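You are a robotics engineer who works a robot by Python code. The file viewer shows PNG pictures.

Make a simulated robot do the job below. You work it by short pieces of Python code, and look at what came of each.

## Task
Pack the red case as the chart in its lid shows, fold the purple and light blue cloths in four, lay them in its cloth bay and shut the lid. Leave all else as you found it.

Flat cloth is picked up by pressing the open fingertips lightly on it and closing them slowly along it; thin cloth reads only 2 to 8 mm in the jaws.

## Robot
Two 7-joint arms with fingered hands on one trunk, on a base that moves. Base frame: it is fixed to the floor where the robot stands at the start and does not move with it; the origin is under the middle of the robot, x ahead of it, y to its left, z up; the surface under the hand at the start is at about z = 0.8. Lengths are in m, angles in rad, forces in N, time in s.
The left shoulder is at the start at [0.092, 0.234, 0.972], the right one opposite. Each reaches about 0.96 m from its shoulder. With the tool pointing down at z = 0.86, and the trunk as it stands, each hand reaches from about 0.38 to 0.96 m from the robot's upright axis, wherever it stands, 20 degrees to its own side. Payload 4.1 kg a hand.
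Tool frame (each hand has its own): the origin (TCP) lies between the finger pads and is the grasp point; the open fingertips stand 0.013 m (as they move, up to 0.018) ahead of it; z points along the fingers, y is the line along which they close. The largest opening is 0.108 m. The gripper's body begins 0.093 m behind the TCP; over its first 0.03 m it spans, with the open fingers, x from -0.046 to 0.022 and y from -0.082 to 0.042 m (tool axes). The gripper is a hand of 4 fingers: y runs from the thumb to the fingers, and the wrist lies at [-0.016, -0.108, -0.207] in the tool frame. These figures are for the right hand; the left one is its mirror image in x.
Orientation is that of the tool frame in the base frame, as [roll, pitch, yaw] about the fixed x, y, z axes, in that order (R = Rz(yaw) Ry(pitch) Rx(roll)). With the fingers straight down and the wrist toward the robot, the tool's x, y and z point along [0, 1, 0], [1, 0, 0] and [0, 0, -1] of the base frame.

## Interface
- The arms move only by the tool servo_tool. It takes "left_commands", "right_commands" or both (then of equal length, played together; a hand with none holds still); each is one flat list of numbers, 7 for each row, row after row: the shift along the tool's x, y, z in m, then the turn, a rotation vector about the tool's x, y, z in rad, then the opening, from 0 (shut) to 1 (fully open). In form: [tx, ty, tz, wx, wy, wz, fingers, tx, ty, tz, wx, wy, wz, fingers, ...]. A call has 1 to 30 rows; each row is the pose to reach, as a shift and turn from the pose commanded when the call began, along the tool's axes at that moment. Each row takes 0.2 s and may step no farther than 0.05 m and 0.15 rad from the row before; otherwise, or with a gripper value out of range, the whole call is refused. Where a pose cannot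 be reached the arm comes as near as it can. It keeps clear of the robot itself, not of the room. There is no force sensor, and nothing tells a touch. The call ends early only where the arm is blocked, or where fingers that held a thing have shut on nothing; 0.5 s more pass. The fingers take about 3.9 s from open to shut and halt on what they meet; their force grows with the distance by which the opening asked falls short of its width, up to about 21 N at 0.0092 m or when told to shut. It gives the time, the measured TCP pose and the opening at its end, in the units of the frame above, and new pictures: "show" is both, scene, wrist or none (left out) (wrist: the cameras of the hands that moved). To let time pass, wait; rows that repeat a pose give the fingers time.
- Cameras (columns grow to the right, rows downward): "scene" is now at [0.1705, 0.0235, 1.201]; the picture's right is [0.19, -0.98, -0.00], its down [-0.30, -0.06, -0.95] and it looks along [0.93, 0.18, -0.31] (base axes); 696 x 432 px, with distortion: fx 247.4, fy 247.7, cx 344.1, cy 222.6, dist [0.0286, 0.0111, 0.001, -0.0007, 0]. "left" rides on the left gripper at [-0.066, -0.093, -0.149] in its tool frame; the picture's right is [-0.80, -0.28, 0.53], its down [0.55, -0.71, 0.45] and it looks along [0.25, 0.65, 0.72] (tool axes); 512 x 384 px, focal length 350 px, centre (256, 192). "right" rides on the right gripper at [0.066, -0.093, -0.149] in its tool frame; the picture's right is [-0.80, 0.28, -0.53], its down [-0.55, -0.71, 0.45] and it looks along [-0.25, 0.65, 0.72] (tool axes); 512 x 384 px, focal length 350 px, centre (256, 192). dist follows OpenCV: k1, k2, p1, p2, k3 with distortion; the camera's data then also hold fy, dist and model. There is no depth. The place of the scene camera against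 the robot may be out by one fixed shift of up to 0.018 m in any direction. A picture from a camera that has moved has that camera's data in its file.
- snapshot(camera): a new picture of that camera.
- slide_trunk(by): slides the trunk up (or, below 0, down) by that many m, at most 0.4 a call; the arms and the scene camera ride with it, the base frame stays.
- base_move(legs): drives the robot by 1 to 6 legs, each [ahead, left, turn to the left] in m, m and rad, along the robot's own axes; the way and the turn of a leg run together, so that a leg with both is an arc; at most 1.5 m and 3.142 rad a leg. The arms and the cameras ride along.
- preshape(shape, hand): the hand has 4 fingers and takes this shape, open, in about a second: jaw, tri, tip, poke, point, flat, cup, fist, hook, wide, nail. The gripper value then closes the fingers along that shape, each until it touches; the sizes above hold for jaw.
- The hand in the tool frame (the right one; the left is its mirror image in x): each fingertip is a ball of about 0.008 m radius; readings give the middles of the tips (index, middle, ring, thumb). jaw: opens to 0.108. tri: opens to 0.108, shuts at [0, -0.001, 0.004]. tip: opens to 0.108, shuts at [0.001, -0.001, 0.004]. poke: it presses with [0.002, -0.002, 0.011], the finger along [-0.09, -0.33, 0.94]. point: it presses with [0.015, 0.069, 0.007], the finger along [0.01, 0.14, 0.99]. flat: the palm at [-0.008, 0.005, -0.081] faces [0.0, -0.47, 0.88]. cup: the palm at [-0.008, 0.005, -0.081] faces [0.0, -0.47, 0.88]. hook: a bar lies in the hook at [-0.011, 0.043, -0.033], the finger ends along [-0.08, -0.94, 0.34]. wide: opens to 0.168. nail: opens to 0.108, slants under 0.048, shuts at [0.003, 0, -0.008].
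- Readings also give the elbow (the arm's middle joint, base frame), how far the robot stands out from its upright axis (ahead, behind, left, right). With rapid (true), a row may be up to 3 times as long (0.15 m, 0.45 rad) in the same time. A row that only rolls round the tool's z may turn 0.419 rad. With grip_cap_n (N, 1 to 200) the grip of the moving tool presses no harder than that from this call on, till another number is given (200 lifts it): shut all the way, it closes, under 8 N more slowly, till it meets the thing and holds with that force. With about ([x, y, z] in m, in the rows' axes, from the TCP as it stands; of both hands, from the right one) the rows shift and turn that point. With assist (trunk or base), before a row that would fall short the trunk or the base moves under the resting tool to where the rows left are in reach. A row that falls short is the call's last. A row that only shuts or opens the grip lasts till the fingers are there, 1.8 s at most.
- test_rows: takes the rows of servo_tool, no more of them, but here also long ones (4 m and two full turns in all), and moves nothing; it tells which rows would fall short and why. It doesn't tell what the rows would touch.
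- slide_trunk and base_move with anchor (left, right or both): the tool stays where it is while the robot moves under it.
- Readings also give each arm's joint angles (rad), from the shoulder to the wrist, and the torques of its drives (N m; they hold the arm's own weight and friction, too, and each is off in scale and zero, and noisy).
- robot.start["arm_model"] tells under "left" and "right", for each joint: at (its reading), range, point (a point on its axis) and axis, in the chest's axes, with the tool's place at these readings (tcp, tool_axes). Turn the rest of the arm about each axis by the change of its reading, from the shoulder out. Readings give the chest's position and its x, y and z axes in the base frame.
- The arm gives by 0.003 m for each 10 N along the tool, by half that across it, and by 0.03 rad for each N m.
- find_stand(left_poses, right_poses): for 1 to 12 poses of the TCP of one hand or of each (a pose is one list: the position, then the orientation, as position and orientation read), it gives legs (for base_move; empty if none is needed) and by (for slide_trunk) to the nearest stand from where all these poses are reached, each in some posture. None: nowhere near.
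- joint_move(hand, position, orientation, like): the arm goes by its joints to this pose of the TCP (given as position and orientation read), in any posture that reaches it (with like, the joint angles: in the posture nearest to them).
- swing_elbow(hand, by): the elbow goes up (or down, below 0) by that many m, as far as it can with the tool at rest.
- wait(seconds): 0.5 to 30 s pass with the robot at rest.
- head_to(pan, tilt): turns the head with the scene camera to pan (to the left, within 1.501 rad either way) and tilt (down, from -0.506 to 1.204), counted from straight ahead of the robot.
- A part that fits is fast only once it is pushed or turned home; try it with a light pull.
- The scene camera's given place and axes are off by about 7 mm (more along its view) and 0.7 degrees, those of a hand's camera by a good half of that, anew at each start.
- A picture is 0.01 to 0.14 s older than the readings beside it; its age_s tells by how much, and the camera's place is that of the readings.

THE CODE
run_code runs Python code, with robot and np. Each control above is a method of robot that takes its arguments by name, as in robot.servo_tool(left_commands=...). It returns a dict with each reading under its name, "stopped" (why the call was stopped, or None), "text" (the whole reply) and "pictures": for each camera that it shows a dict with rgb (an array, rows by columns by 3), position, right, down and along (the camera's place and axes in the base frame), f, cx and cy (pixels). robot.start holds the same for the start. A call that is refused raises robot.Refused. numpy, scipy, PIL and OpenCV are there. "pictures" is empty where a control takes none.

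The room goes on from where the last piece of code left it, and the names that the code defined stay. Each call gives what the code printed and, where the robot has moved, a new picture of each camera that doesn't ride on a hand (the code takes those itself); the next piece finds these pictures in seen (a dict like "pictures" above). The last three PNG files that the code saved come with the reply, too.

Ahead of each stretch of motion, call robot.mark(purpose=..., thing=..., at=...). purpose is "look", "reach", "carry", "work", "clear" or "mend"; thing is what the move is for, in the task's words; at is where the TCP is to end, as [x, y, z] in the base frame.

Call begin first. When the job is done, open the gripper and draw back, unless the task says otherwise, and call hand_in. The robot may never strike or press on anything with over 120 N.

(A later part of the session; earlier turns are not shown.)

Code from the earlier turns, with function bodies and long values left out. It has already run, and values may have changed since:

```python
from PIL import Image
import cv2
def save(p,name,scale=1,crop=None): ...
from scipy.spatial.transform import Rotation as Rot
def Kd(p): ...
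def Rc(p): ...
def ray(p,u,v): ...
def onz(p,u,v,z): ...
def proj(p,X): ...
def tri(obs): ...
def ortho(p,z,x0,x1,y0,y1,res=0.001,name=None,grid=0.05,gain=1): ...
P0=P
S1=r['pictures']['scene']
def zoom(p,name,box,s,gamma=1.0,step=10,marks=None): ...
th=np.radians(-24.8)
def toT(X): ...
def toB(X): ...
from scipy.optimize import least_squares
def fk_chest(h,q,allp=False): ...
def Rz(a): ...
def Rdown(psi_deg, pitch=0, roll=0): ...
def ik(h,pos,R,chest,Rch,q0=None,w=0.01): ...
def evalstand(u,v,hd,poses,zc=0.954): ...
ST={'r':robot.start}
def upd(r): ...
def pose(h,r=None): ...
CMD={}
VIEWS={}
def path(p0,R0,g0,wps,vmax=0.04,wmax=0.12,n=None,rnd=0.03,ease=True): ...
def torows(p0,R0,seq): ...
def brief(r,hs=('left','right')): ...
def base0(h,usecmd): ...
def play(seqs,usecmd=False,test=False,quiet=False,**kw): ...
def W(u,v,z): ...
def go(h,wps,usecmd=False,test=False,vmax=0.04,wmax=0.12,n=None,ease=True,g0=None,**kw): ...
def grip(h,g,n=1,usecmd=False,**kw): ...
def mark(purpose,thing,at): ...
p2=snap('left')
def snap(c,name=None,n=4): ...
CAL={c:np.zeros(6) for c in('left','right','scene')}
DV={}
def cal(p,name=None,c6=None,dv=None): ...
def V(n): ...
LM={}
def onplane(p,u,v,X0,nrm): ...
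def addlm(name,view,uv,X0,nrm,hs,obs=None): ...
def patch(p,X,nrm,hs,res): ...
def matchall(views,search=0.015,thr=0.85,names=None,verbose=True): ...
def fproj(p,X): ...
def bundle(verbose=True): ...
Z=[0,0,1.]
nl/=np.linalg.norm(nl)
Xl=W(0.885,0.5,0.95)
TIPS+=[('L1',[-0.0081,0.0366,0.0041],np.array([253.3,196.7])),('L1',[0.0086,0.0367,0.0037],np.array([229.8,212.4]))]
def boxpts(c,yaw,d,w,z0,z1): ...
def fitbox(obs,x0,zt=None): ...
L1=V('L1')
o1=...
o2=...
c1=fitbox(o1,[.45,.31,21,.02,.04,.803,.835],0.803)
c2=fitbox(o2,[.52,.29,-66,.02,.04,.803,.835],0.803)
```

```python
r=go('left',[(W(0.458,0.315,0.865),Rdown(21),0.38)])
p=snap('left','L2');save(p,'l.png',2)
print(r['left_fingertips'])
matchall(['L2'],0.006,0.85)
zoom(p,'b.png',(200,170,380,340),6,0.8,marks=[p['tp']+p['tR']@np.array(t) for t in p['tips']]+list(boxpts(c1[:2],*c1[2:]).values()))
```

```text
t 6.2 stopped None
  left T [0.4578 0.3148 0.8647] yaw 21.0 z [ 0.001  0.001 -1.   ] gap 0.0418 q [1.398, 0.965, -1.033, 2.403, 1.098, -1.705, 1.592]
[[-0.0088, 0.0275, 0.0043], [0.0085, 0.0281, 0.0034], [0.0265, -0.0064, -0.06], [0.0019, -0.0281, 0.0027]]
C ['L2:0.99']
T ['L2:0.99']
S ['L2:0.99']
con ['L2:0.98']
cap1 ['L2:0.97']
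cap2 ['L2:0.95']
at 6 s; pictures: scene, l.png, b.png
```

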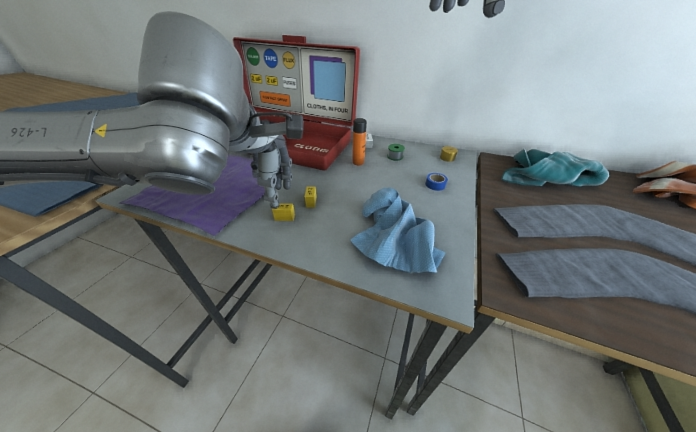

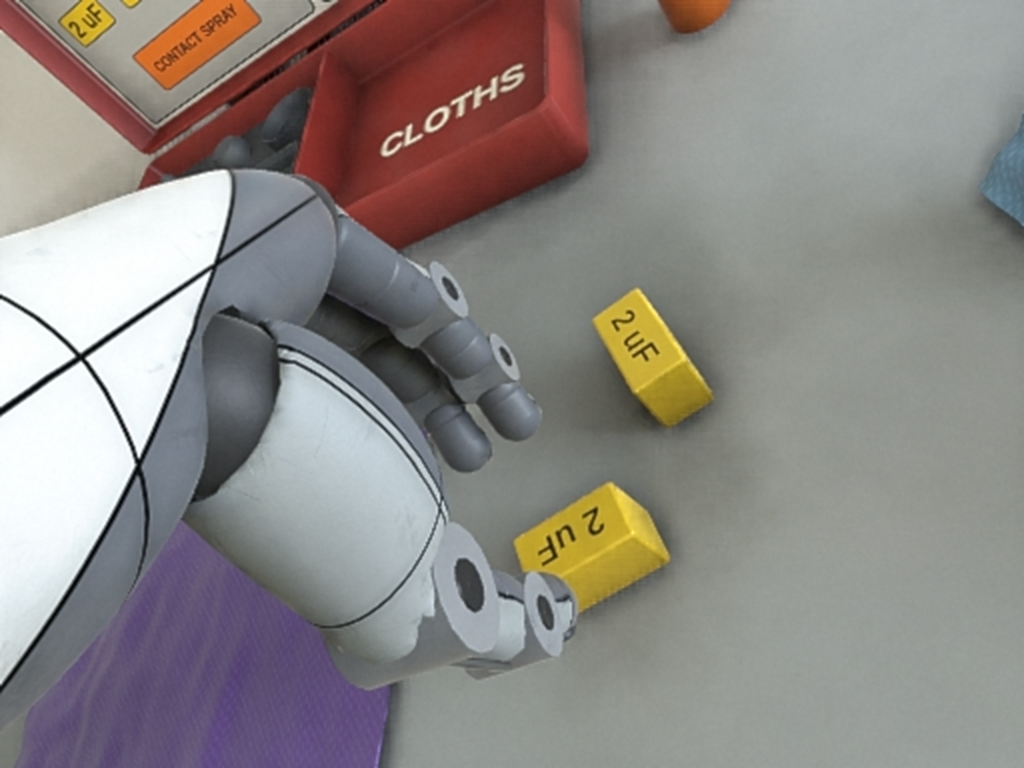

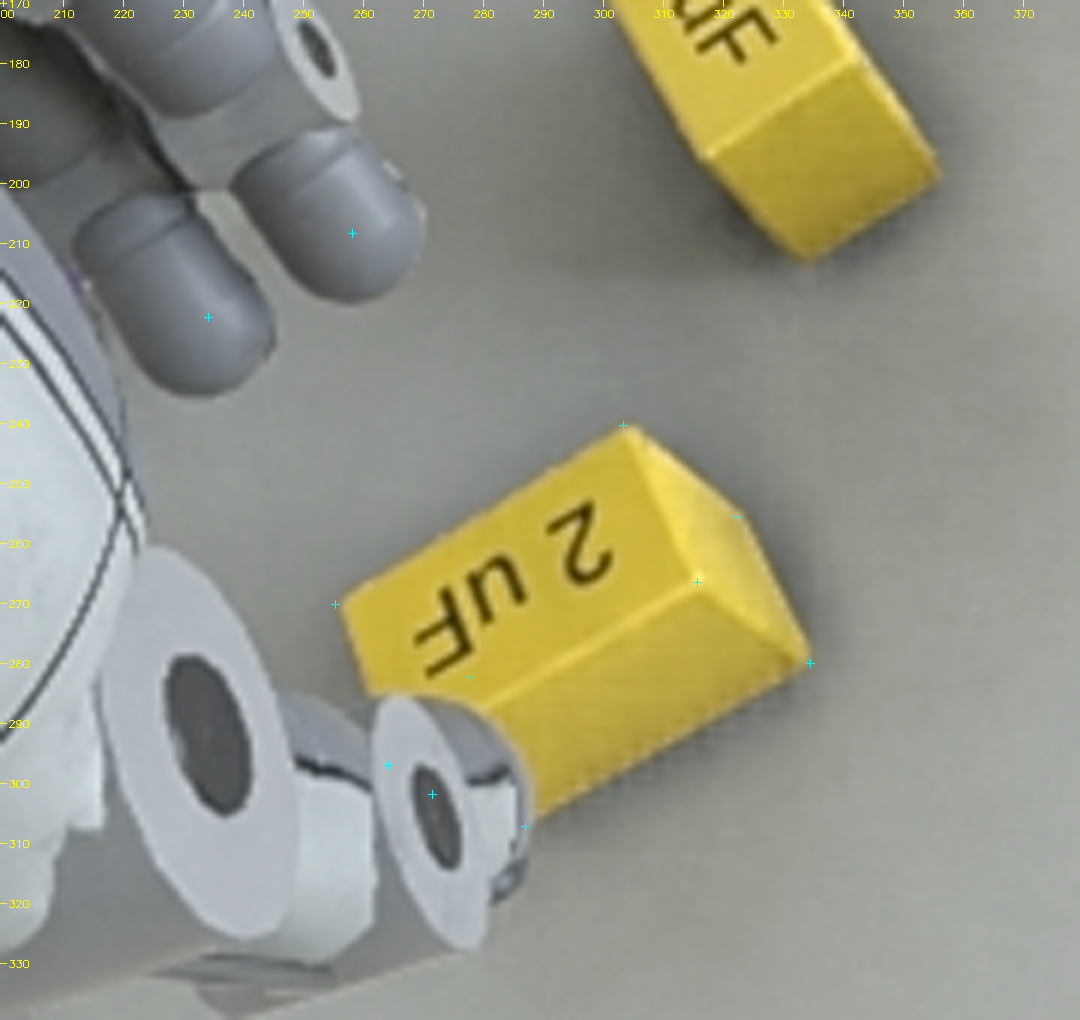

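```python
TIPS+=[('L2',[-0.0088,0.0275,0.0043],np.array([257.3,207.0])),('L2',[0.0085,0.0281,0.0034],np.array([232.6,222.8]))]
LM['c1a']['obs']['L2']=np.array([255.8,269.8]);LM['c1b']['obs']['L2']=np.array([316,266.3]);LM['c2a']['obs']['L2']=np.array([317,196]);LM['c2b']['obs'].pop('S1');LM['c2b']['obs']['L2']=np.array([357,198.2])
bundle(False)
print(toT(LM['cap1']['X']),toT(LM['C']['X']),toT(LM['c2b']['X']))
cz=toT(LM['cap1']['X'])
r=go('left',[(W(cz[0]-0.001,cz[1],0.8305),Rdown(21),0.28)],vmax=0.02)
r=grip('left',0.0,grip_cap_n=9)
print(r['left_fingertips'])
p=snap('left','L3');save(p,'l.png',2)
```

```text
left [ 1.2  5.4 -4.3 -2.6  1.3  0.6] +- [0.8 1.  3.3 3.9 3.1 2.5]
right [ 4.5 -0.1  3.3 -1.7  4.3  2.3] +- [3.2 2.5 3.2 3.7 4.6 3.9]
scene [ 4.   5.9 16.1  2.9 -1.9 -1.9] +- [2.6 3.2 3.5 4.6 3.9 3.5]
[0.4592 0.3149 0.8295] [0.7449 0.4454 0.8039] [0.5106 0.2732 0.8007]
t 7.5 stopped None
  left T [0.4584 0.3148 0.8311] yaw 21.1 z [ 0.001  0.001 -1.   ] gap 0.0319 q [1.335, 0.949, -1.082, 2.416, 1.002, -1.686, 1.604]
t 9.2 stopped None
  left T [0.4583 0.3148 0.8313] yaw 21.1 z [ 0.001  0.002 -1.   ] gap 0.0143 q [1.335, 0.949, -1.082, 2.416, 1.002, -1.688, 1.604]
[[-0.0093, 0.015, 0.0044], [0.0101, 0.0143, 0.0047], [0.0272, -0.0069, -0.0661], [0.0001, -0.0168, 0.0035]]
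at 9 s; pictures: scene, l.png
```

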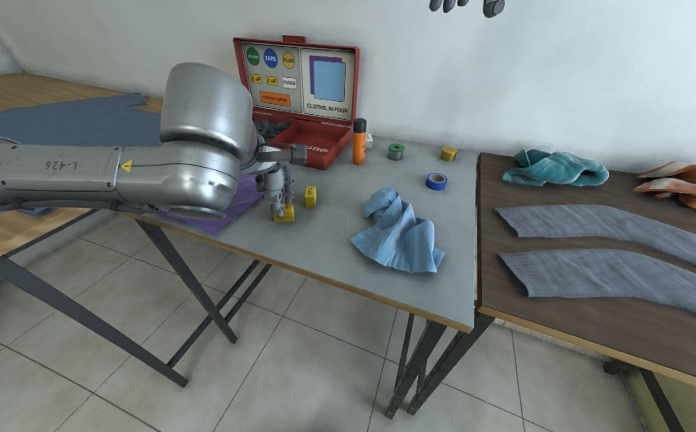

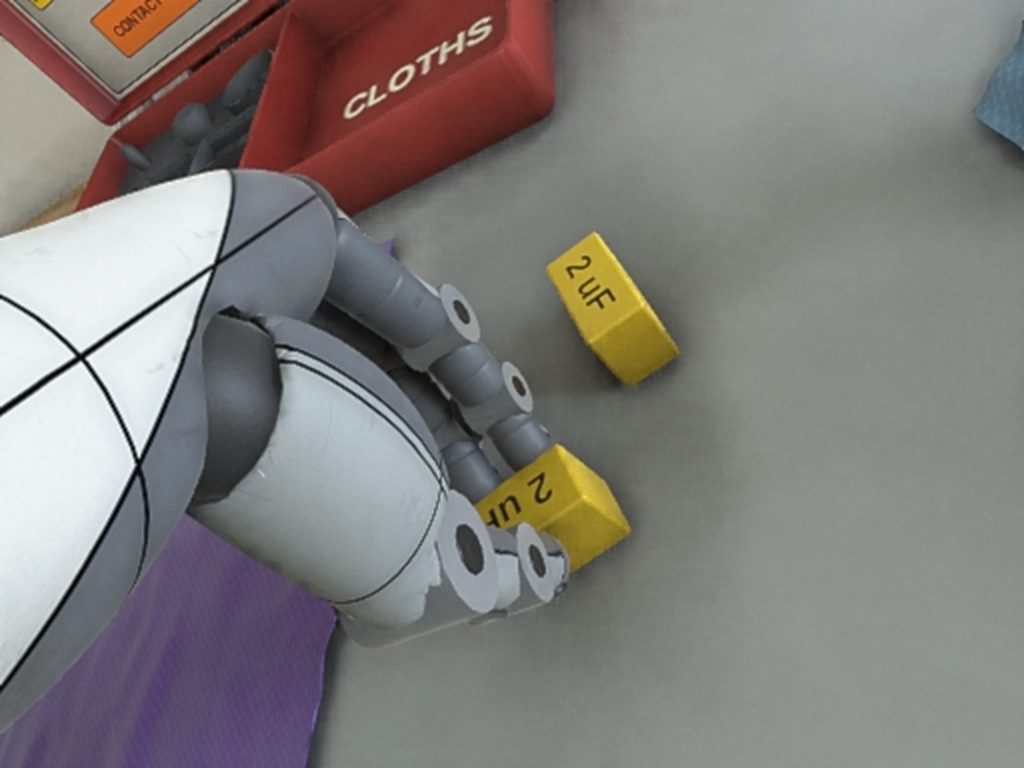

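```python
matchall(['L3'],0.005,0.85,names=['C','T','S','cap2','con'])
def drive(u,v,hd=0,**kw):
    x,y,h=ST['r']['robot x, y, heading'];t=toB([u,v,0])[:2];a=th+np.radians(hd)-h
    d=Rz(-h)[:2,:2]@(t-[x,y])
    Vm=np.eye(2) if abs(a)<1e-4 else np.array([[np.sin(a),-(1-np.cos(a))],[1-np.cos(a),np.sin(a)]])/a
    leg=list(np.linalg.solve(Vm,d))+[a]
    r=upd(robot.base_move(legs=[[float(k) for k in leg]],**kw));CMD.clear()
    x,y,h=r['robot x, y, heading'];print('stopped',r['stopped'],'base',toT([x,y,0]),np.degrees(h-th));return r
mark('carry','first 2 uF capacitor',W(0.76,0.645,0.835))
r=upd(robot.slide_trunk(by=0.14));CMD.clear();brief(r)
p=snap('left','L4');snap('right','R4');snap('scene','S4')
r=drive(0.03,0.2);brief(r)
p=snap('left','L5');save(p,'l.png',2);q=snap('right','R5');save(q,'r.png',2);s=snap('scene','S5');save(s,'s.png',2)
```

```text
C ['L3:0.98']
T ['L3:0.98']
S ['L3:0.98']
cap2 ['L3:0.96']
t 11.4 stopped None
  left T [0.4591 0.3148 0.9697] yaw 21.1 z [ 0.  0. -1.] gap 0.0155 q [1.347, 0.955, -1.1, 2.416, 1.002, -1.676, 1.613]
  right T [0.5573 0.0828 1.2615] yaw 24.8 z [-0.003 -0.002 -1.   ] gap 0.1079 q [2.056, 1.189, -1.155, 1.634, -1.491, 1.691, -2.215]
stopped None base [0.0364 0.1966 0.    ] -0.7539176628347165
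t 13.8 stopped None
  left T [0.5853 0.2844 0.9705] yaw -4.4 z [ 0.002 -0.    -1.   ] gap 0.0161 q [1.347, 0.956, -1.098, 2.417, 1.004, -1.676, 1.613]
  right T [0.5741 0.0324 1.2623] yaw -0.7 z [-0.004  0.    -1.   ] gap 0.1079 q [2.058, 1.189, -1.155, 1.632, -1.491, 1.691, -2.217]
at 14 s; pictures: scene, l.png, r.png, s.png
```

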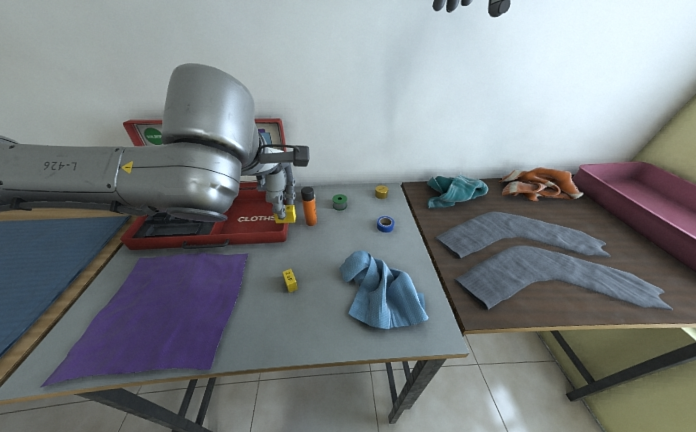

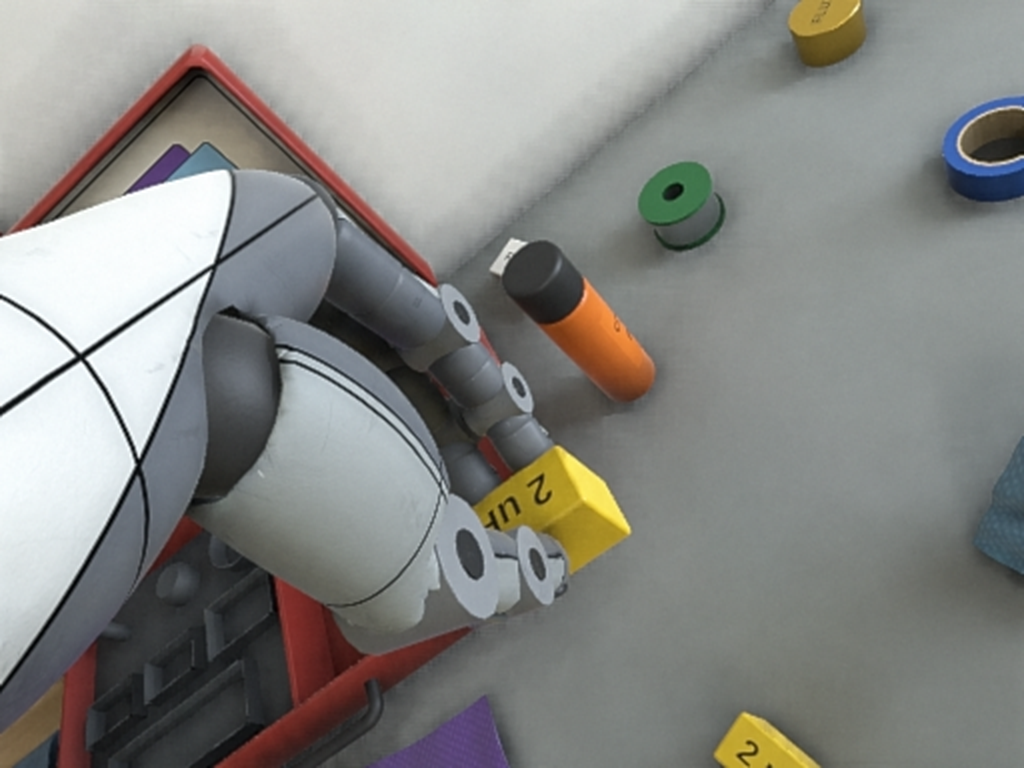

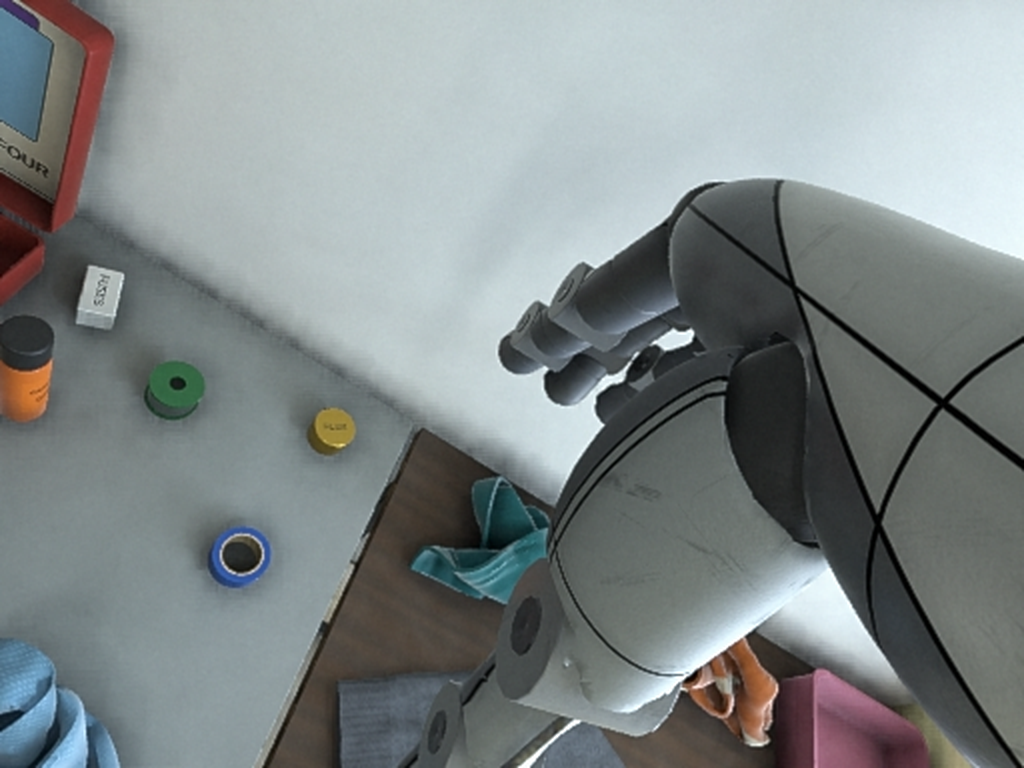

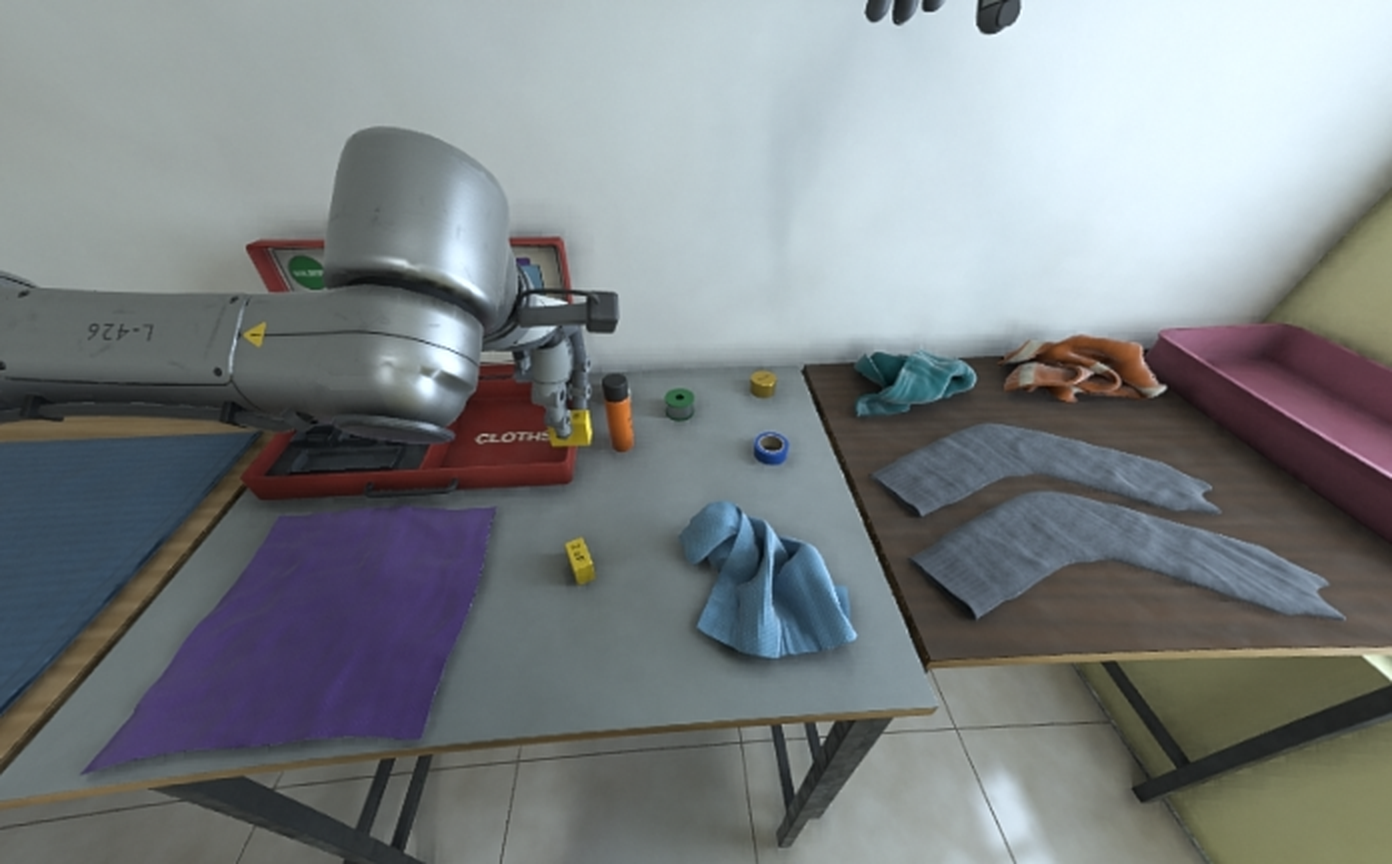

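```python
r=go('left',[(W(0.76,0.65,0.935),Rdown(0),None)])
p=snap('left','L6');save(p,'l.png',2);s=snap('scene','S6')
zoom(p,'a.png',(240,130,480,384),4.5,0.6)
def orthoT(p,z,u0,u1,v0,v1,res=0.0003,name=None,grid=0.01,gamma=1,marks=None):
    us=np.arange(u1,u0,-res);vs=np.arange(v1,v0,-res);U,Vv=np.meshgrid(us,vs,indexing='ij')
    pts=toB(np.stack([U.ravel(),Vv.ravel(),np.full(U.size,z)],1));uv=proj(p,pts).astype(np.float32)
    uv[(pts-p['position'])@p['along']<0.02]=-10
    im=cv2.remap(p['rgb'],uv[:,0].reshape(U.shape),uv[:,1].reshape(U.shape),cv2.INTER_CUBIC)
    im=((im/255.)**gamma*255).astype(np.uint8);ov=im.copy()
    for x in np.arange(np.ceil(u0/grid)*grid,u1,grid): k=int(round((u1-x)/res));cv2.line(ov,(0,k),(im.shape[1],k),(255,255,0),1)
    for y in np.arange(np.ceil(v0/grid)*grid,v1,grid): k=int(round((v1-y)/res));cv2.line(ov,(k,0),(k,im.shape[0]),(255,255,0),1)
    im=cv2.addWeighted(ov,0.15,im,0.85,0)
    for x in np.arange(np.ceil(u0/grid)*grid,u1,grid): k=int(round((u1-x)/res));cv2.putText(im,'%.2f'%x,(2,k-2),0,0.35,(255,255,0),1)
    for y in np.arange(np.ceil(v0/grid)*grid,v1,grid): k=int(round((v1-y)/res));cv2.putText(im,'%.2f'%y,(k+1,12),0,0.35,(255,255,0),1)
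    if name: Image.fromarray(im).save(name)
    return im
orthoT(p,0.825,0.63,0.89,0.45,0.72,0.00027,'o.png',gamma=0.6)
matchall(['L4','R4','S4','L5','R5','S5','L6','S6'],0.005,0.85)
```

```text
t 17.4 stopped None
  left T [0.7602 0.6498 0.9353] yaw -0.1 z [ 0.002 -0.004 -1.   ] gap 0.0158 q [1.07, 1.381, -0.998, 1.698, 1.227, -1.023, 0.675]
C ['L4:0.99', 'R4:0.95']
T ['L4:0.99', 'R4:0.97']
S ['L4:0.99', 'R4:0.98']
sol ['L4:0.98', 'S4:0.93', 'S5:0.94', 'S6:0.94']
uf1 ['L4:0.96']
uf2 ['L4:0.98', 'L6:0.94']
fus ['L4:0.95', 'R4:0.85', 'L6:0.90']
con ['L4:0.96', 'L6:0.91']
spr ['L4:0.95', 'R4:0.87', 'L6:0.90']
clo ['L4:0.98', 'R4:0.91']
cap2 ['L4:0.97']
at 17 s; pictures: scene, l.png, a.png, o.png
```

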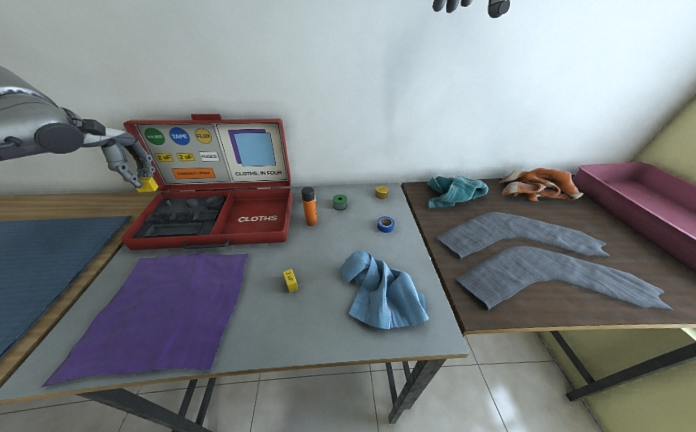

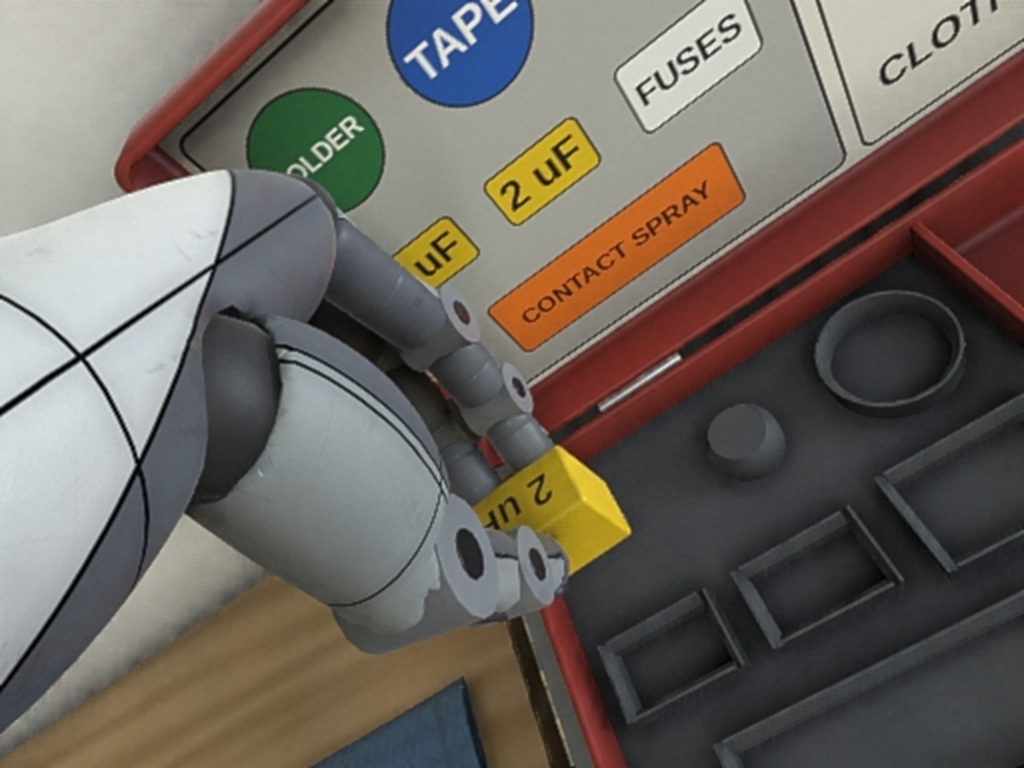

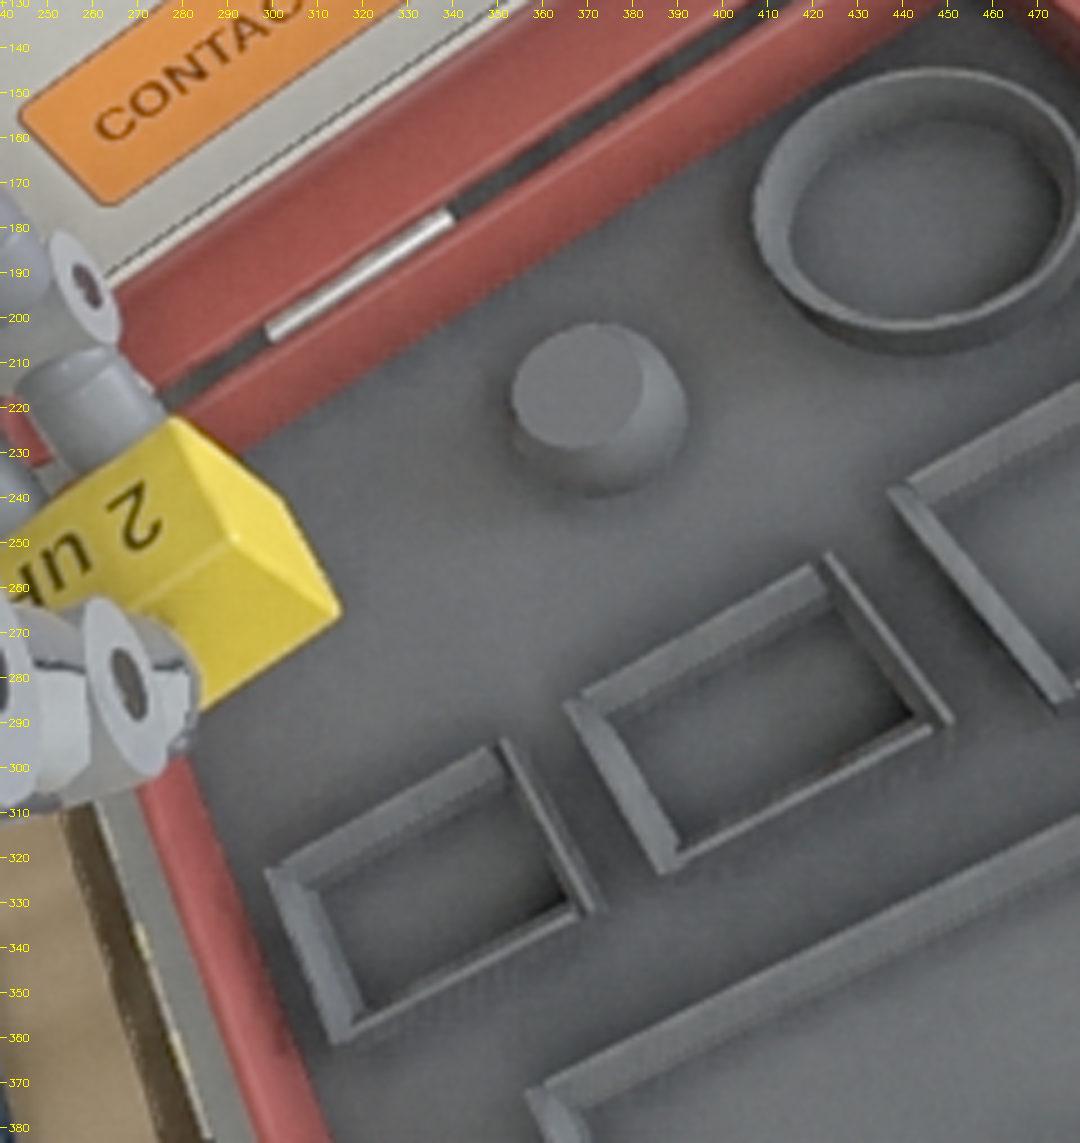

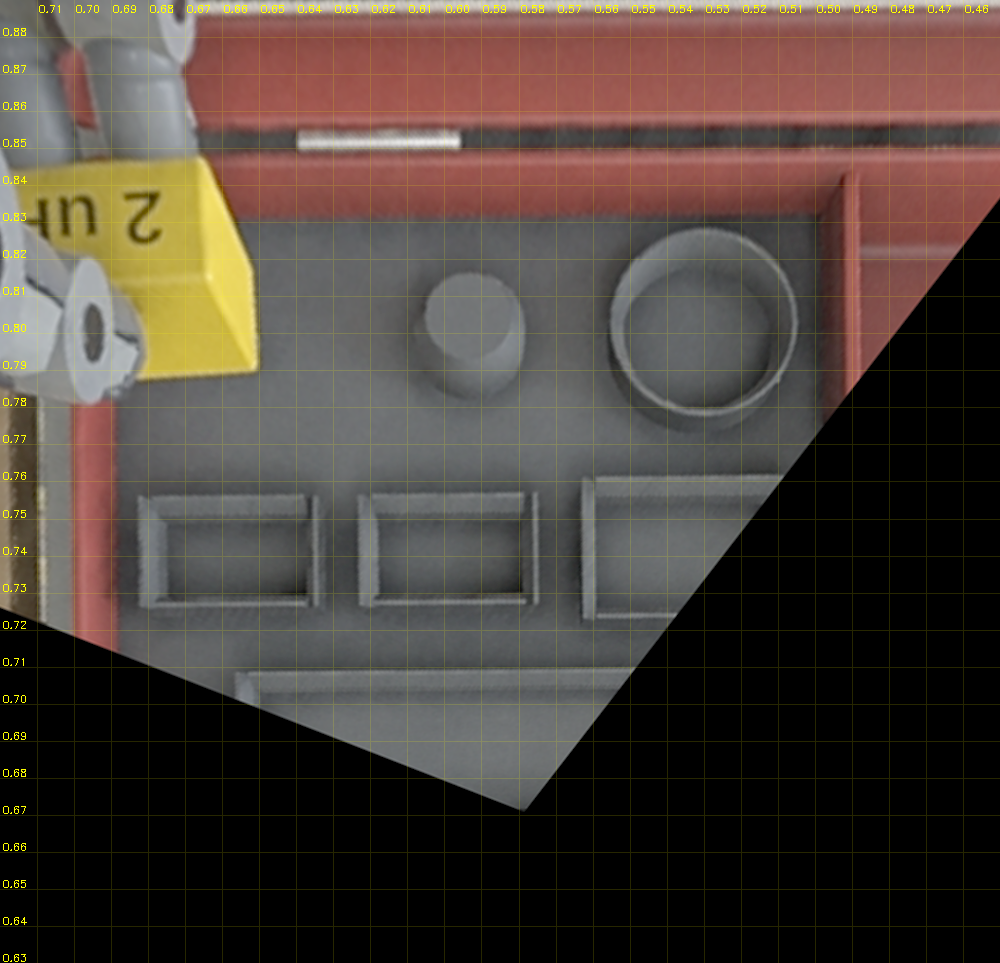

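```python
zoom(V('L5'),'a.png',(30,255,160,384),8,0.55)
zoom(V('L5'),'b.png',(230,0,512,210),4,1)
zoom(V('R5'),'c.png',(0,120,200,310),5,1)
```

```text
at 17 s; pictures: a.png, b.png, c.png
```

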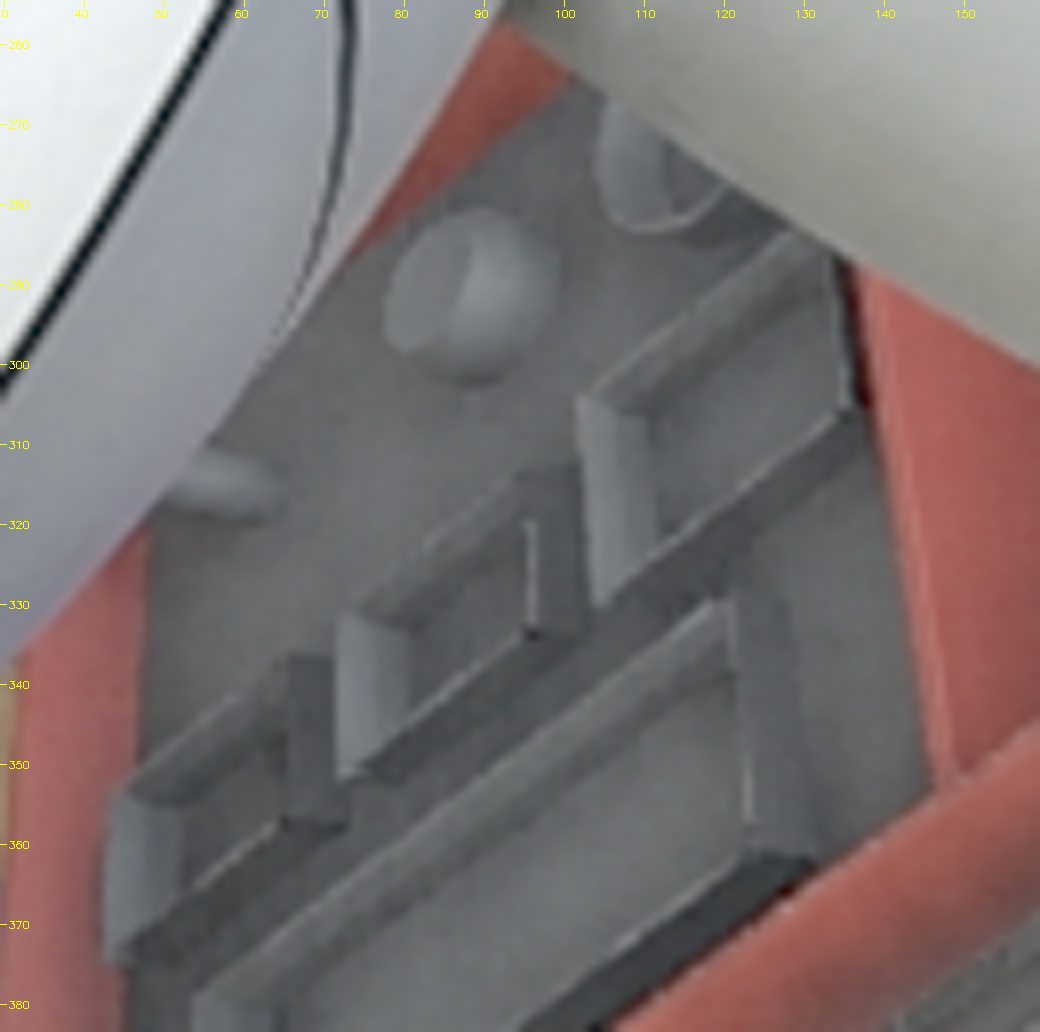

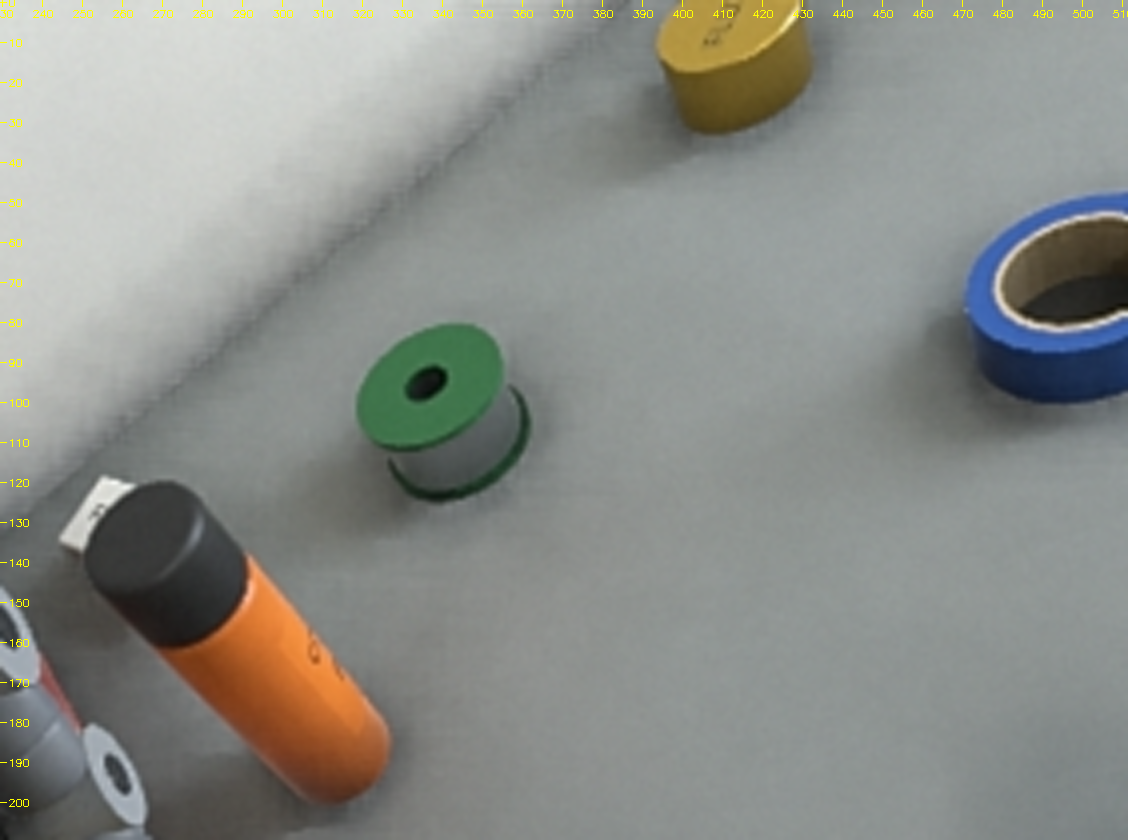

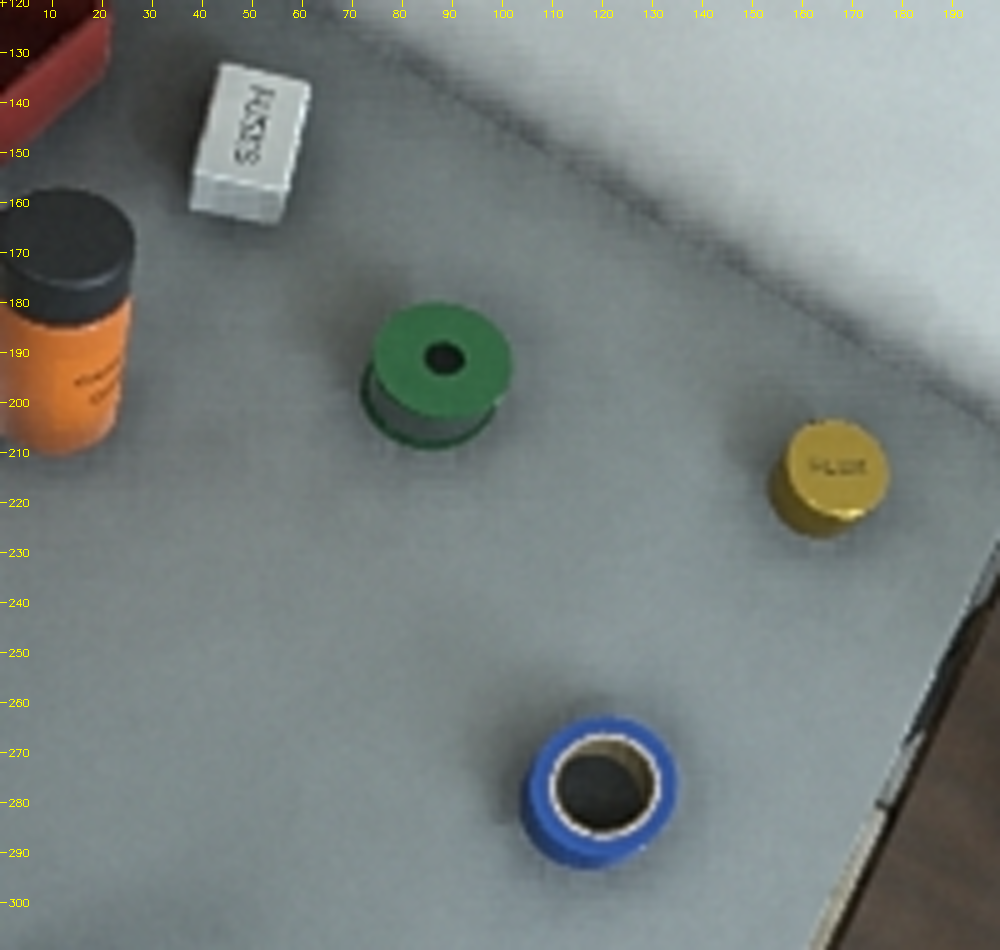

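```python
def man(name,z,**obs):
    v=list(obs)[0];addlm(name,v,obs[v],[0,0,z],Z,0,obs=obs)
man('p1fl',.825,L6=(298,323),L5=(43.5,353.5),L0=(269,102.3))
man('p1nl',.825,L6=(313.5,361.5),L5=(42.7,374.5),L0=(268.5,116.7))
man('p2fl',.825,L6=(365,285.8),L5=(71.8,331),L0=(301,90.3))
man('p2nl',.825,L6=(386.2,323.8),L5=(71.6,352),L0=(301.4,104.7))
man('p3fl',.825,L6=(436.6,238.3),L5=(101.7,303.8),L0=(336.8,75.3))
man('p3nl',.825,L6=(474.3,286.3),L5=(103.8,330.5),L0=(338,93.7))
man('p4fl',.825,L6=(356.5,372.5),L5=(53.8,378.5),L0=(281.3,120))
man('peg2',.825,L6=(367.7,215),L5=(83,291),L0=(317.5,62.5))
man('hl',.84,L6=(299,203.8),L0=(291.5,52.5));man('hr',.84,L6=(339.8,177.5),L0=(314,42.7))
man('spool',.83,L5=(336,95.3),R5=(88.4,191.2),R0=(209.2,192.6),S1=(396.3,147))
man('fusefl',.82,R5=(44,131.8),R0=(190,125.8),L5=(255.3,118))
man('tape',.82,R5=(120.5,276.8),R0=(210.3,292.5),S1=(437,177.7))
LM['pur']['obs']['L5']=np.array([243.5,347.5]);LM['pur']['obs']['S5']=np.array([247.3,253.7])
addlm('Cb','S6',(257,219),[0,0,0.804],Z,0);LM.pop('Cb')
matchall(['S4','S5','S6'],0.005,0.75,verbose=False)
STAND={v:0 for v in VIEWS if v[1] in '01234'};CUR=[1];SO={0:np.zeros(3)}
def cal(p,name=None,c6=None,dv=None,so=None):
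    c6=CAL[p['cam']] if c6 is None else c6
    if dv is None: dv=DV.get(name,np.zeros(6))
    if so is None: so=SO.get(STAND.get(name,-1),np.zeros(3))
    R=Rc(p);U,_,Vt=np.linalg.svd(R);R=U@Vt
    pos=np.array(p['position'])+R@c6[:3]+dv[:3];R=Rot.from_rotvec(dv[3:]).as_matrix()@R@Rot.from_rotvec(c6[3:]).as_matrix()
    pos=Rz(so[2])@pos+[so[0],so[1],0];R=Rz(so[2])@R
    q=dict(p);q['position']=pos;q['right'],q['down'],q['along']=R.T
    return q
def bundle(verbose=True,show=None):
    lms=[n for n,l in LM.items() if len(l['obs'])>1];vs=sorted({v for n in lms for v in LM[n]['obs']}|{t[0] for t in TIPS});cams=['left','right','scene'];sts=sorted(SO)
    o1=18+6*len(vs);o2=o1+3*len(lms)
    x0=np.r_[np.concatenate([CAL[c] for c in cams]),np.concatenate([DV.get(v,np.zeros(6)) for v in vs]),np.concatenate([LM[n]['X'] for n in lms]),np.concatenate([SO[s] for s in sts])]
    ob={v:([i for i,n in enumerate(lms) if v in LM[n]['obs']]) for v in vs}
    uv={v:np.array([LM[lms[i]]['obs'][v] for i in ob[v]]) for v in vs}
    sc=np.r_[[.004]*3,[.005]*3,[.004]*3,[.005]*3,[.01]*3,[.01]*3];cache={}
    def view(k,v,C,D,X,so,det):
        p=VIEWS[v];c=C[cams.index(p['cam'])];key=(v,c.tobytes(),D[k].tobytes(),so.tobytes())
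        if key not in cache: cache[key]=(cal(p,None,c,D[k],so),cal(p,None,c,np.zeros(6),np.zeros(3)))
        q,q0=cache[key];s=p['cam']=='scene';res=[D[k]/(np.r_[[.002]*3,[.002]*3] if s else np.r_[[.0005]*3,[.001]*3])];e=None
        if ob[v]: e=fproj(q,X[ob[v]])-uv[v];res.append(e.ravel()/0.35)
        for t in TIPS:
            if t[0]==v:
                et=fproj(q0,p['tp']+p['tR']@np.array(t[1]))[0]-t[2];res.append(et/1.5)
                if det and verbose: print('tip',v,et.round(1))
        return res,e
    def f(x,det=False):
        C=x[:18].reshape(3,6);D=x[18:o1].reshape(-1,6);X=x[o1:o2].reshape(-1,3);S=x[o2:].reshape(-1,3);res=[x[:18]/sc,x[o2:]/0.003];dd={}
        for k,v in enumerate(vs):
            rr,e=view(k,v,C,D,X,S[sts.index(STAND[v])] if v in STAND else np.zeros(3),det);res+=rr
            if e is not None: dd[v]=e
        return dd if det else np.concatenate(res)
    s=least_squares(f,x0,x_scale=0.001,loss='soft_l1',f_scale=2,max_nfev=12);x=s.x
    for i,c in enumerate(cams): CAL[c]=x[6*i:6*i+6].copy()
    for k,v in enumerate(vs): DV[v]=x[18+6*k:24+6*k].copy()
    for i,n in enumerate(lms): LM[n]['X']=x[o1+3*i:][:3].copy()
    for i,n in enumerate(sts): SO[n]=x[o2+3*i:][:3].copy()
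    sd=np.sqrt(np.diag(np.linalg.inv(s.jac.T@s.jac)));dd=f(x,True)
    for i,c in enumerate(cams): print(c,(CAL[c]*1000).round(1),'+-',(sd[6*i:6*i+6]*1000).round(1))
    print('stands',SO)
    if verbose:
        for v in dd: print(v,len(dd[v]),'rms %.2f'%np.sqrt((dd[v]**2).mean()),'worst',lms[ob[v][np.abs(dd[v]).max(1).argmax()]],'%.1f'%np.abs(dd[v]).max(),(DV[v]*1000).round(1))
    for i,n in enumerate(lms):
        if (verbose and show is None) or (show and n in show): print(n,toT(LM[n]['X']),len(LM[n]['obs']),(sd[o1+3*i:][:3]*1000).round(1))
import time;t0=time.time();bundle();print(time.time()-t0)
```

```text
tip L1 [-1.1  0.1]
tip L1 [ 0.4 -1.1]
tip L2 [0.5 0.9]
tip L2 [ 0.9 -0.7]
left [ 0.8  6.1 -2.1 -0.7  2.8  0.3] +- [0.6 0.6 2.7 1.9 1.8 1.7]
right [ 3.7 -1.3  2.8 -3.6  7.6  1.3] +- [2.7 2.2 2.7 3.  4.  2.5]
scene [ 3.1  4.5 17.9  3.3 -1.3 -1.9] +- [2.  2.2 2.8 3.1 2.5 2.3]
stands {0: array([-0.0016, -0.0006, -0.0009])}
L0 16 rms 0.26 worst peg2 0.7 [ 0.1  0.3  0.1  0.4 -0.4  0.4]
L1 18 rms 0.12 worst pur 0.4 [ 0.  -0.1  0.1 -0.1 -0.1  0.2]
L2 10 rms 0.12 worst c2a 0.3 [-0.1 -0.   0.1  0.   0.1 -0.2]
L3 4 rms 0.03 worst T 0.1 [ 0.  -0.1 -0.1 -0.1  0.2 -0.3]
L4 11 rms 0.05 worst T 0.1 [-0.1 -0.1  0.  -0.2 -0.1 -0.2]
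L5 11 rms 2.86 worst fusefl 10.1 [ 0.1  0.2 -0.3  0.1  0.4  0.4]
L6 14 rms 0.11 worst peg2 0.5 [-0.1  0.2  0.1  0.2  0.  -0.2]
R0 8 rms 0.46 worst fusefl 1.8 [-0.  -0.   0.2 -0.  -0.2 -0. ]
R4 6 rms 0.08 worst S 0.1 [ 0.1  0.2  0.   0.4 -0.1  0.1]
R5 3 rms 0.61 worst fusefl 1.2 [-0.  -0.2 -0.2 -0.5  0.5 -0.3]
S0 11 rms 0.07 worst con 0.2 [-1.8 -0.8 -2.5 -0.5  1.6 -0.3]
S1 19 rms 0.51 worst c1b 3.0 [ 0.6 -0.1 -1.   0.4 -0.1 -0.4]
S4 5 rms 0.10 worst con 0.3 [ 0.1 -0.2  0.1 -0.1 -0.   0.1]
S5 2 rms 0.24 worst pur 0.4 [ 2.1 -0.5  0.8 -0.8 -0.8  0.5]
S6 7 rms 0.07 worst con 0.1 [ 0.4  0.   0.7  0.1 -0.6  0. ]
C [0.7461 0.4447 0.802 ] 10 [2.1 0.7 2.2]
T [0.7469 0.4044 0.802 ] 10 [2.1 0.8 2.2]
S [0.7494 0.3701 0.802 ] 10 [2.1 0.8 2.2]
pur [0.6177 0.4018 0.8018] 6 [2.  0.8 2.2]
pur2 [0.623 0.653 0.799] 2 [2.8 1.  2.8]
sol [0.8883 0.6569 0.9828] 7 [5.  1.4 2.5]
uf1 [0.8793 0.6531 0.9281] 4 [5.5 1.6 2.7]
uf2 [0.8798 0.5972 0.9276] 6 [2.3 0.8 2.2]
fus [0.8801 0.5382 0.9244] 7 [2.2 0.8 2.2]
con [0.8741 0.6281 0.8812] 9 [2.3 0.8 2.3]
spr [0.874  0.5573 0.8767] 7 [2.2 0.8 2.2]
clo [0.8749 0.4581 0.8723] 7 [2.7 0.8 2.4]
cap1 [0.4593 0.3143 0.8281] 4 [2.1 1.  2.5]
cap2 [0.5242 0.2882 0.828 ] 5 [2.1 0.9 2.4]
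c1a [0.4609 0.3353 0.829 ] 3 [2.1 1.  2.6]
c1b [0.4564 0.294  0.8287] 3 [2.1 1.  2.6]
c1c [0.4432 0.3282 0.7998] 2 [2.1 1.1 2.8]
c2a [0.5026 0.29   0.8292] 3 [2.3 0.9 2.7]
c2b [0.5106 0.2725 0.7994] 2 [2.5 0.9 3.6]
p1fl [0.7555 0.6816 0.8288] 3 [2.2 0.8 2.4]
p1nl [0.7267 0.6816 0.8275] 3 [2.1 0.8 2.4]
p2fl [0.7555 0.623  0.8293] 3 [2.1 0.7 2.3]
p2nl [0.7265 0.623  0.8288] 3 [2.1 0.7 2.3]
p3fl [0.7602 0.5639 0.8292] 3 [2.1 0.7 2.2]
p3nl [0.7227 0.5639 0.8285] 3 [2.  0.7 2.2]
p4fl [0.7084 0.6556 0.8295] 3 [2.1 0.8 2.3]
peg2 [0.8005 0.594  0.8333] 3 [2.1 0.8 2.3]
hl [0.8409 0.637  0.8404] 2 [2.6 0.8 2.7]
hr [0.841  0.5958 0.84  ] 2 [2.4 0.9 2.6]
spool [0.7985 0.1679 0.8232] 4 [2.6 1.2 2.8]
fusefl [0.8407 0.2774 0.8405] 3 [8.8 1.3 9.9]
tape [0.6969 0.0454 0.8158] 3 [2.4 1.5 3. ]
0.9047870635986328
at 17 s; pictures: none, as the robot has not moved
```

```python
LM['fusefl']['obs'].pop('L5');LM['c1b']['obs'].pop('S1');bundle(False,['fusefl'])
L6=V('L6');L5=V('L5')
for a,b in [((374.5,294),(80.7,333)),((309,331),(52.5,355.5)),((445,247),(110,306.5))]:
    X,e=tri([(L6,*a),(L5,*b)]);print(toT(X),e)
for uv in [(351.5,293.3),(372,332.5),(424,252),(452,290.3)]: print(toT(onz(L6,*uv,0.829)))
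def inhand(p,obs,dims,x0=None):
    # obs: (sign x,y,z in tool axes),(u,v); dims along tool x,y,z
    def pts(x): return {k:p['tp']+p['tR']@(x[:3]+Rot.from_rotvec(x[3:]).apply(np.array(k)*dims/2)) for k,_ in obs}
    def f(x):
        B=pts(x);return np.r_[np.concatenate([(proj(p,B[k])[0]-uv)/0.5 for k,uv in obs]),x[3:]/0.05,(x[1]+0.001)/0.0007]
    s=least_squares(f,np.array([0,0,0.015,0,0,0.]),x_scale=0.001);print('centre',s.x[:3],'rot deg',np.degrees(s.x[3:]),'res',np.abs(s.fun).max().round(1));return s.x
L1=V('L1')
o1=[(L1,k,uv) for _,k,uv in o1];o2=[(L1,k,uv) for _,k,uv in o2]
c1=fitbox(o1,c1,0.7997);c2=fitbox(o2,c2,0.7997)
ih=inhand(cal(VIEWS['L6']),[((-1,1,-1),(278.3,221.7)),((-1,-1,-1),(291.3,248.7)),((-1,-1,1),(315.7,265.5)),((-1,1,1),(302,240))],np.array([c1[4],c1[3],c1[6]-c1[5]]))
```

```text
left [ 1.   5.8 -5.  -0.5  2.5  0.6] +- [0.6 0.6 2.8 1.9 1.8 1.7]
right [ 5.2 -0.5  1.7 -2.9  5.2  1.6] +- [2.7 2.2 2.7 3.  3.7 2.5]
scene [ 3.7  4.8 16.9  5.  -1.6 -2.1] +- [2.  2.2 2.9 3.1 2.5 2.3]
stands {0: array([-0.0011,  0.    , -0.0006])}
fusefl [0.853  0.2867 0.823 ] 2 [4.8 1.  5.4]
[0.7506 0.6199 0.8197] [array([-0.2, -1.6]), array([-0. ,  0.9])]
[0.7497 0.6782 0.8195] [array([-0.1, -1.7]), array([-0.2,  1. ])]
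[0.7552 0.5607 0.8209] [array([-0.3, -1.2]), array([0. , 0.7])]
[0.7546 0.6336 0.829 ]
[0.7247 0.6335 0.829 ]
[0.7554 0.5749 0.829 ]
[0.7253 0.5749 0.829 ]
[ 0.4581  0.3146 21.088   0.0192  0.0372  0.7997  0.8293] res 0.62
[  0.5236   0.2882 -68.1254   0.0192   0.0372   0.7997   0.8291] res 0.22
centre [ 0.0005 -0.0007  0.0173] rot deg [ 0.1862 -0.7318 -2.5858] res 0.9
at 17 s; pictures: none, as the robot has not moved
```

```python
for n in ['p1fl','p1nl','p2fl','p2nl','p3fl','p3nl','peg2','C']: print(n,toT(LM[n]['X']))
r=go('left',[(W(0.741,0.657,0.868),Rdown(-2.3),None)],vmax=0.03)
p=snap('left','L7');save(p,'l.png',2)
def rect(u0,u1,v0,v1,z): return toB([[u0,v0,z],[u0,v1,z],[u1,v1,z],[u1,v0,z],[u0,v0,z]])
def circ(u,v,r,z): a=np.linspace(0,2*np.pi,49);return toB(np.c_[u+r*np.cos(a),v+r*np.sin(a),np.full(49,z)])
zoom(p,'a.png',(230,100,430,320),5,0.6,marks=[LM[n]['X'] for n in ['p2fl','p2nl','p3fl','peg2','p4fl']]+[rect(0.741-.0096,0.741+.0096,0.6577-.0186,0.6577+.0186,0.836)])
```

```text
p1fl [0.7538 0.6803 0.8313]
p1nl [0.725  0.6804 0.8301]
p2fl [0.7537 0.6218 0.8317]
p2nl [0.7248 0.6219 0.8312]
p3fl [0.7585 0.5628 0.8316]
p3nl [0.721  0.5628 0.8309]
peg2 [0.7987 0.5928 0.8358]
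C [0.7438 0.4437 0.8049]
t 18.7 stopped None
  left T [0.7405 0.6566 0.8681] yaw -2.1 z [ 0. -0. -1.] gap 0.0161 q [0.953, 1.401, -1.045, 1.745, 1.15, -0.881, 0.703]
at 19 s; pictures: scene, l.png, a.png
```

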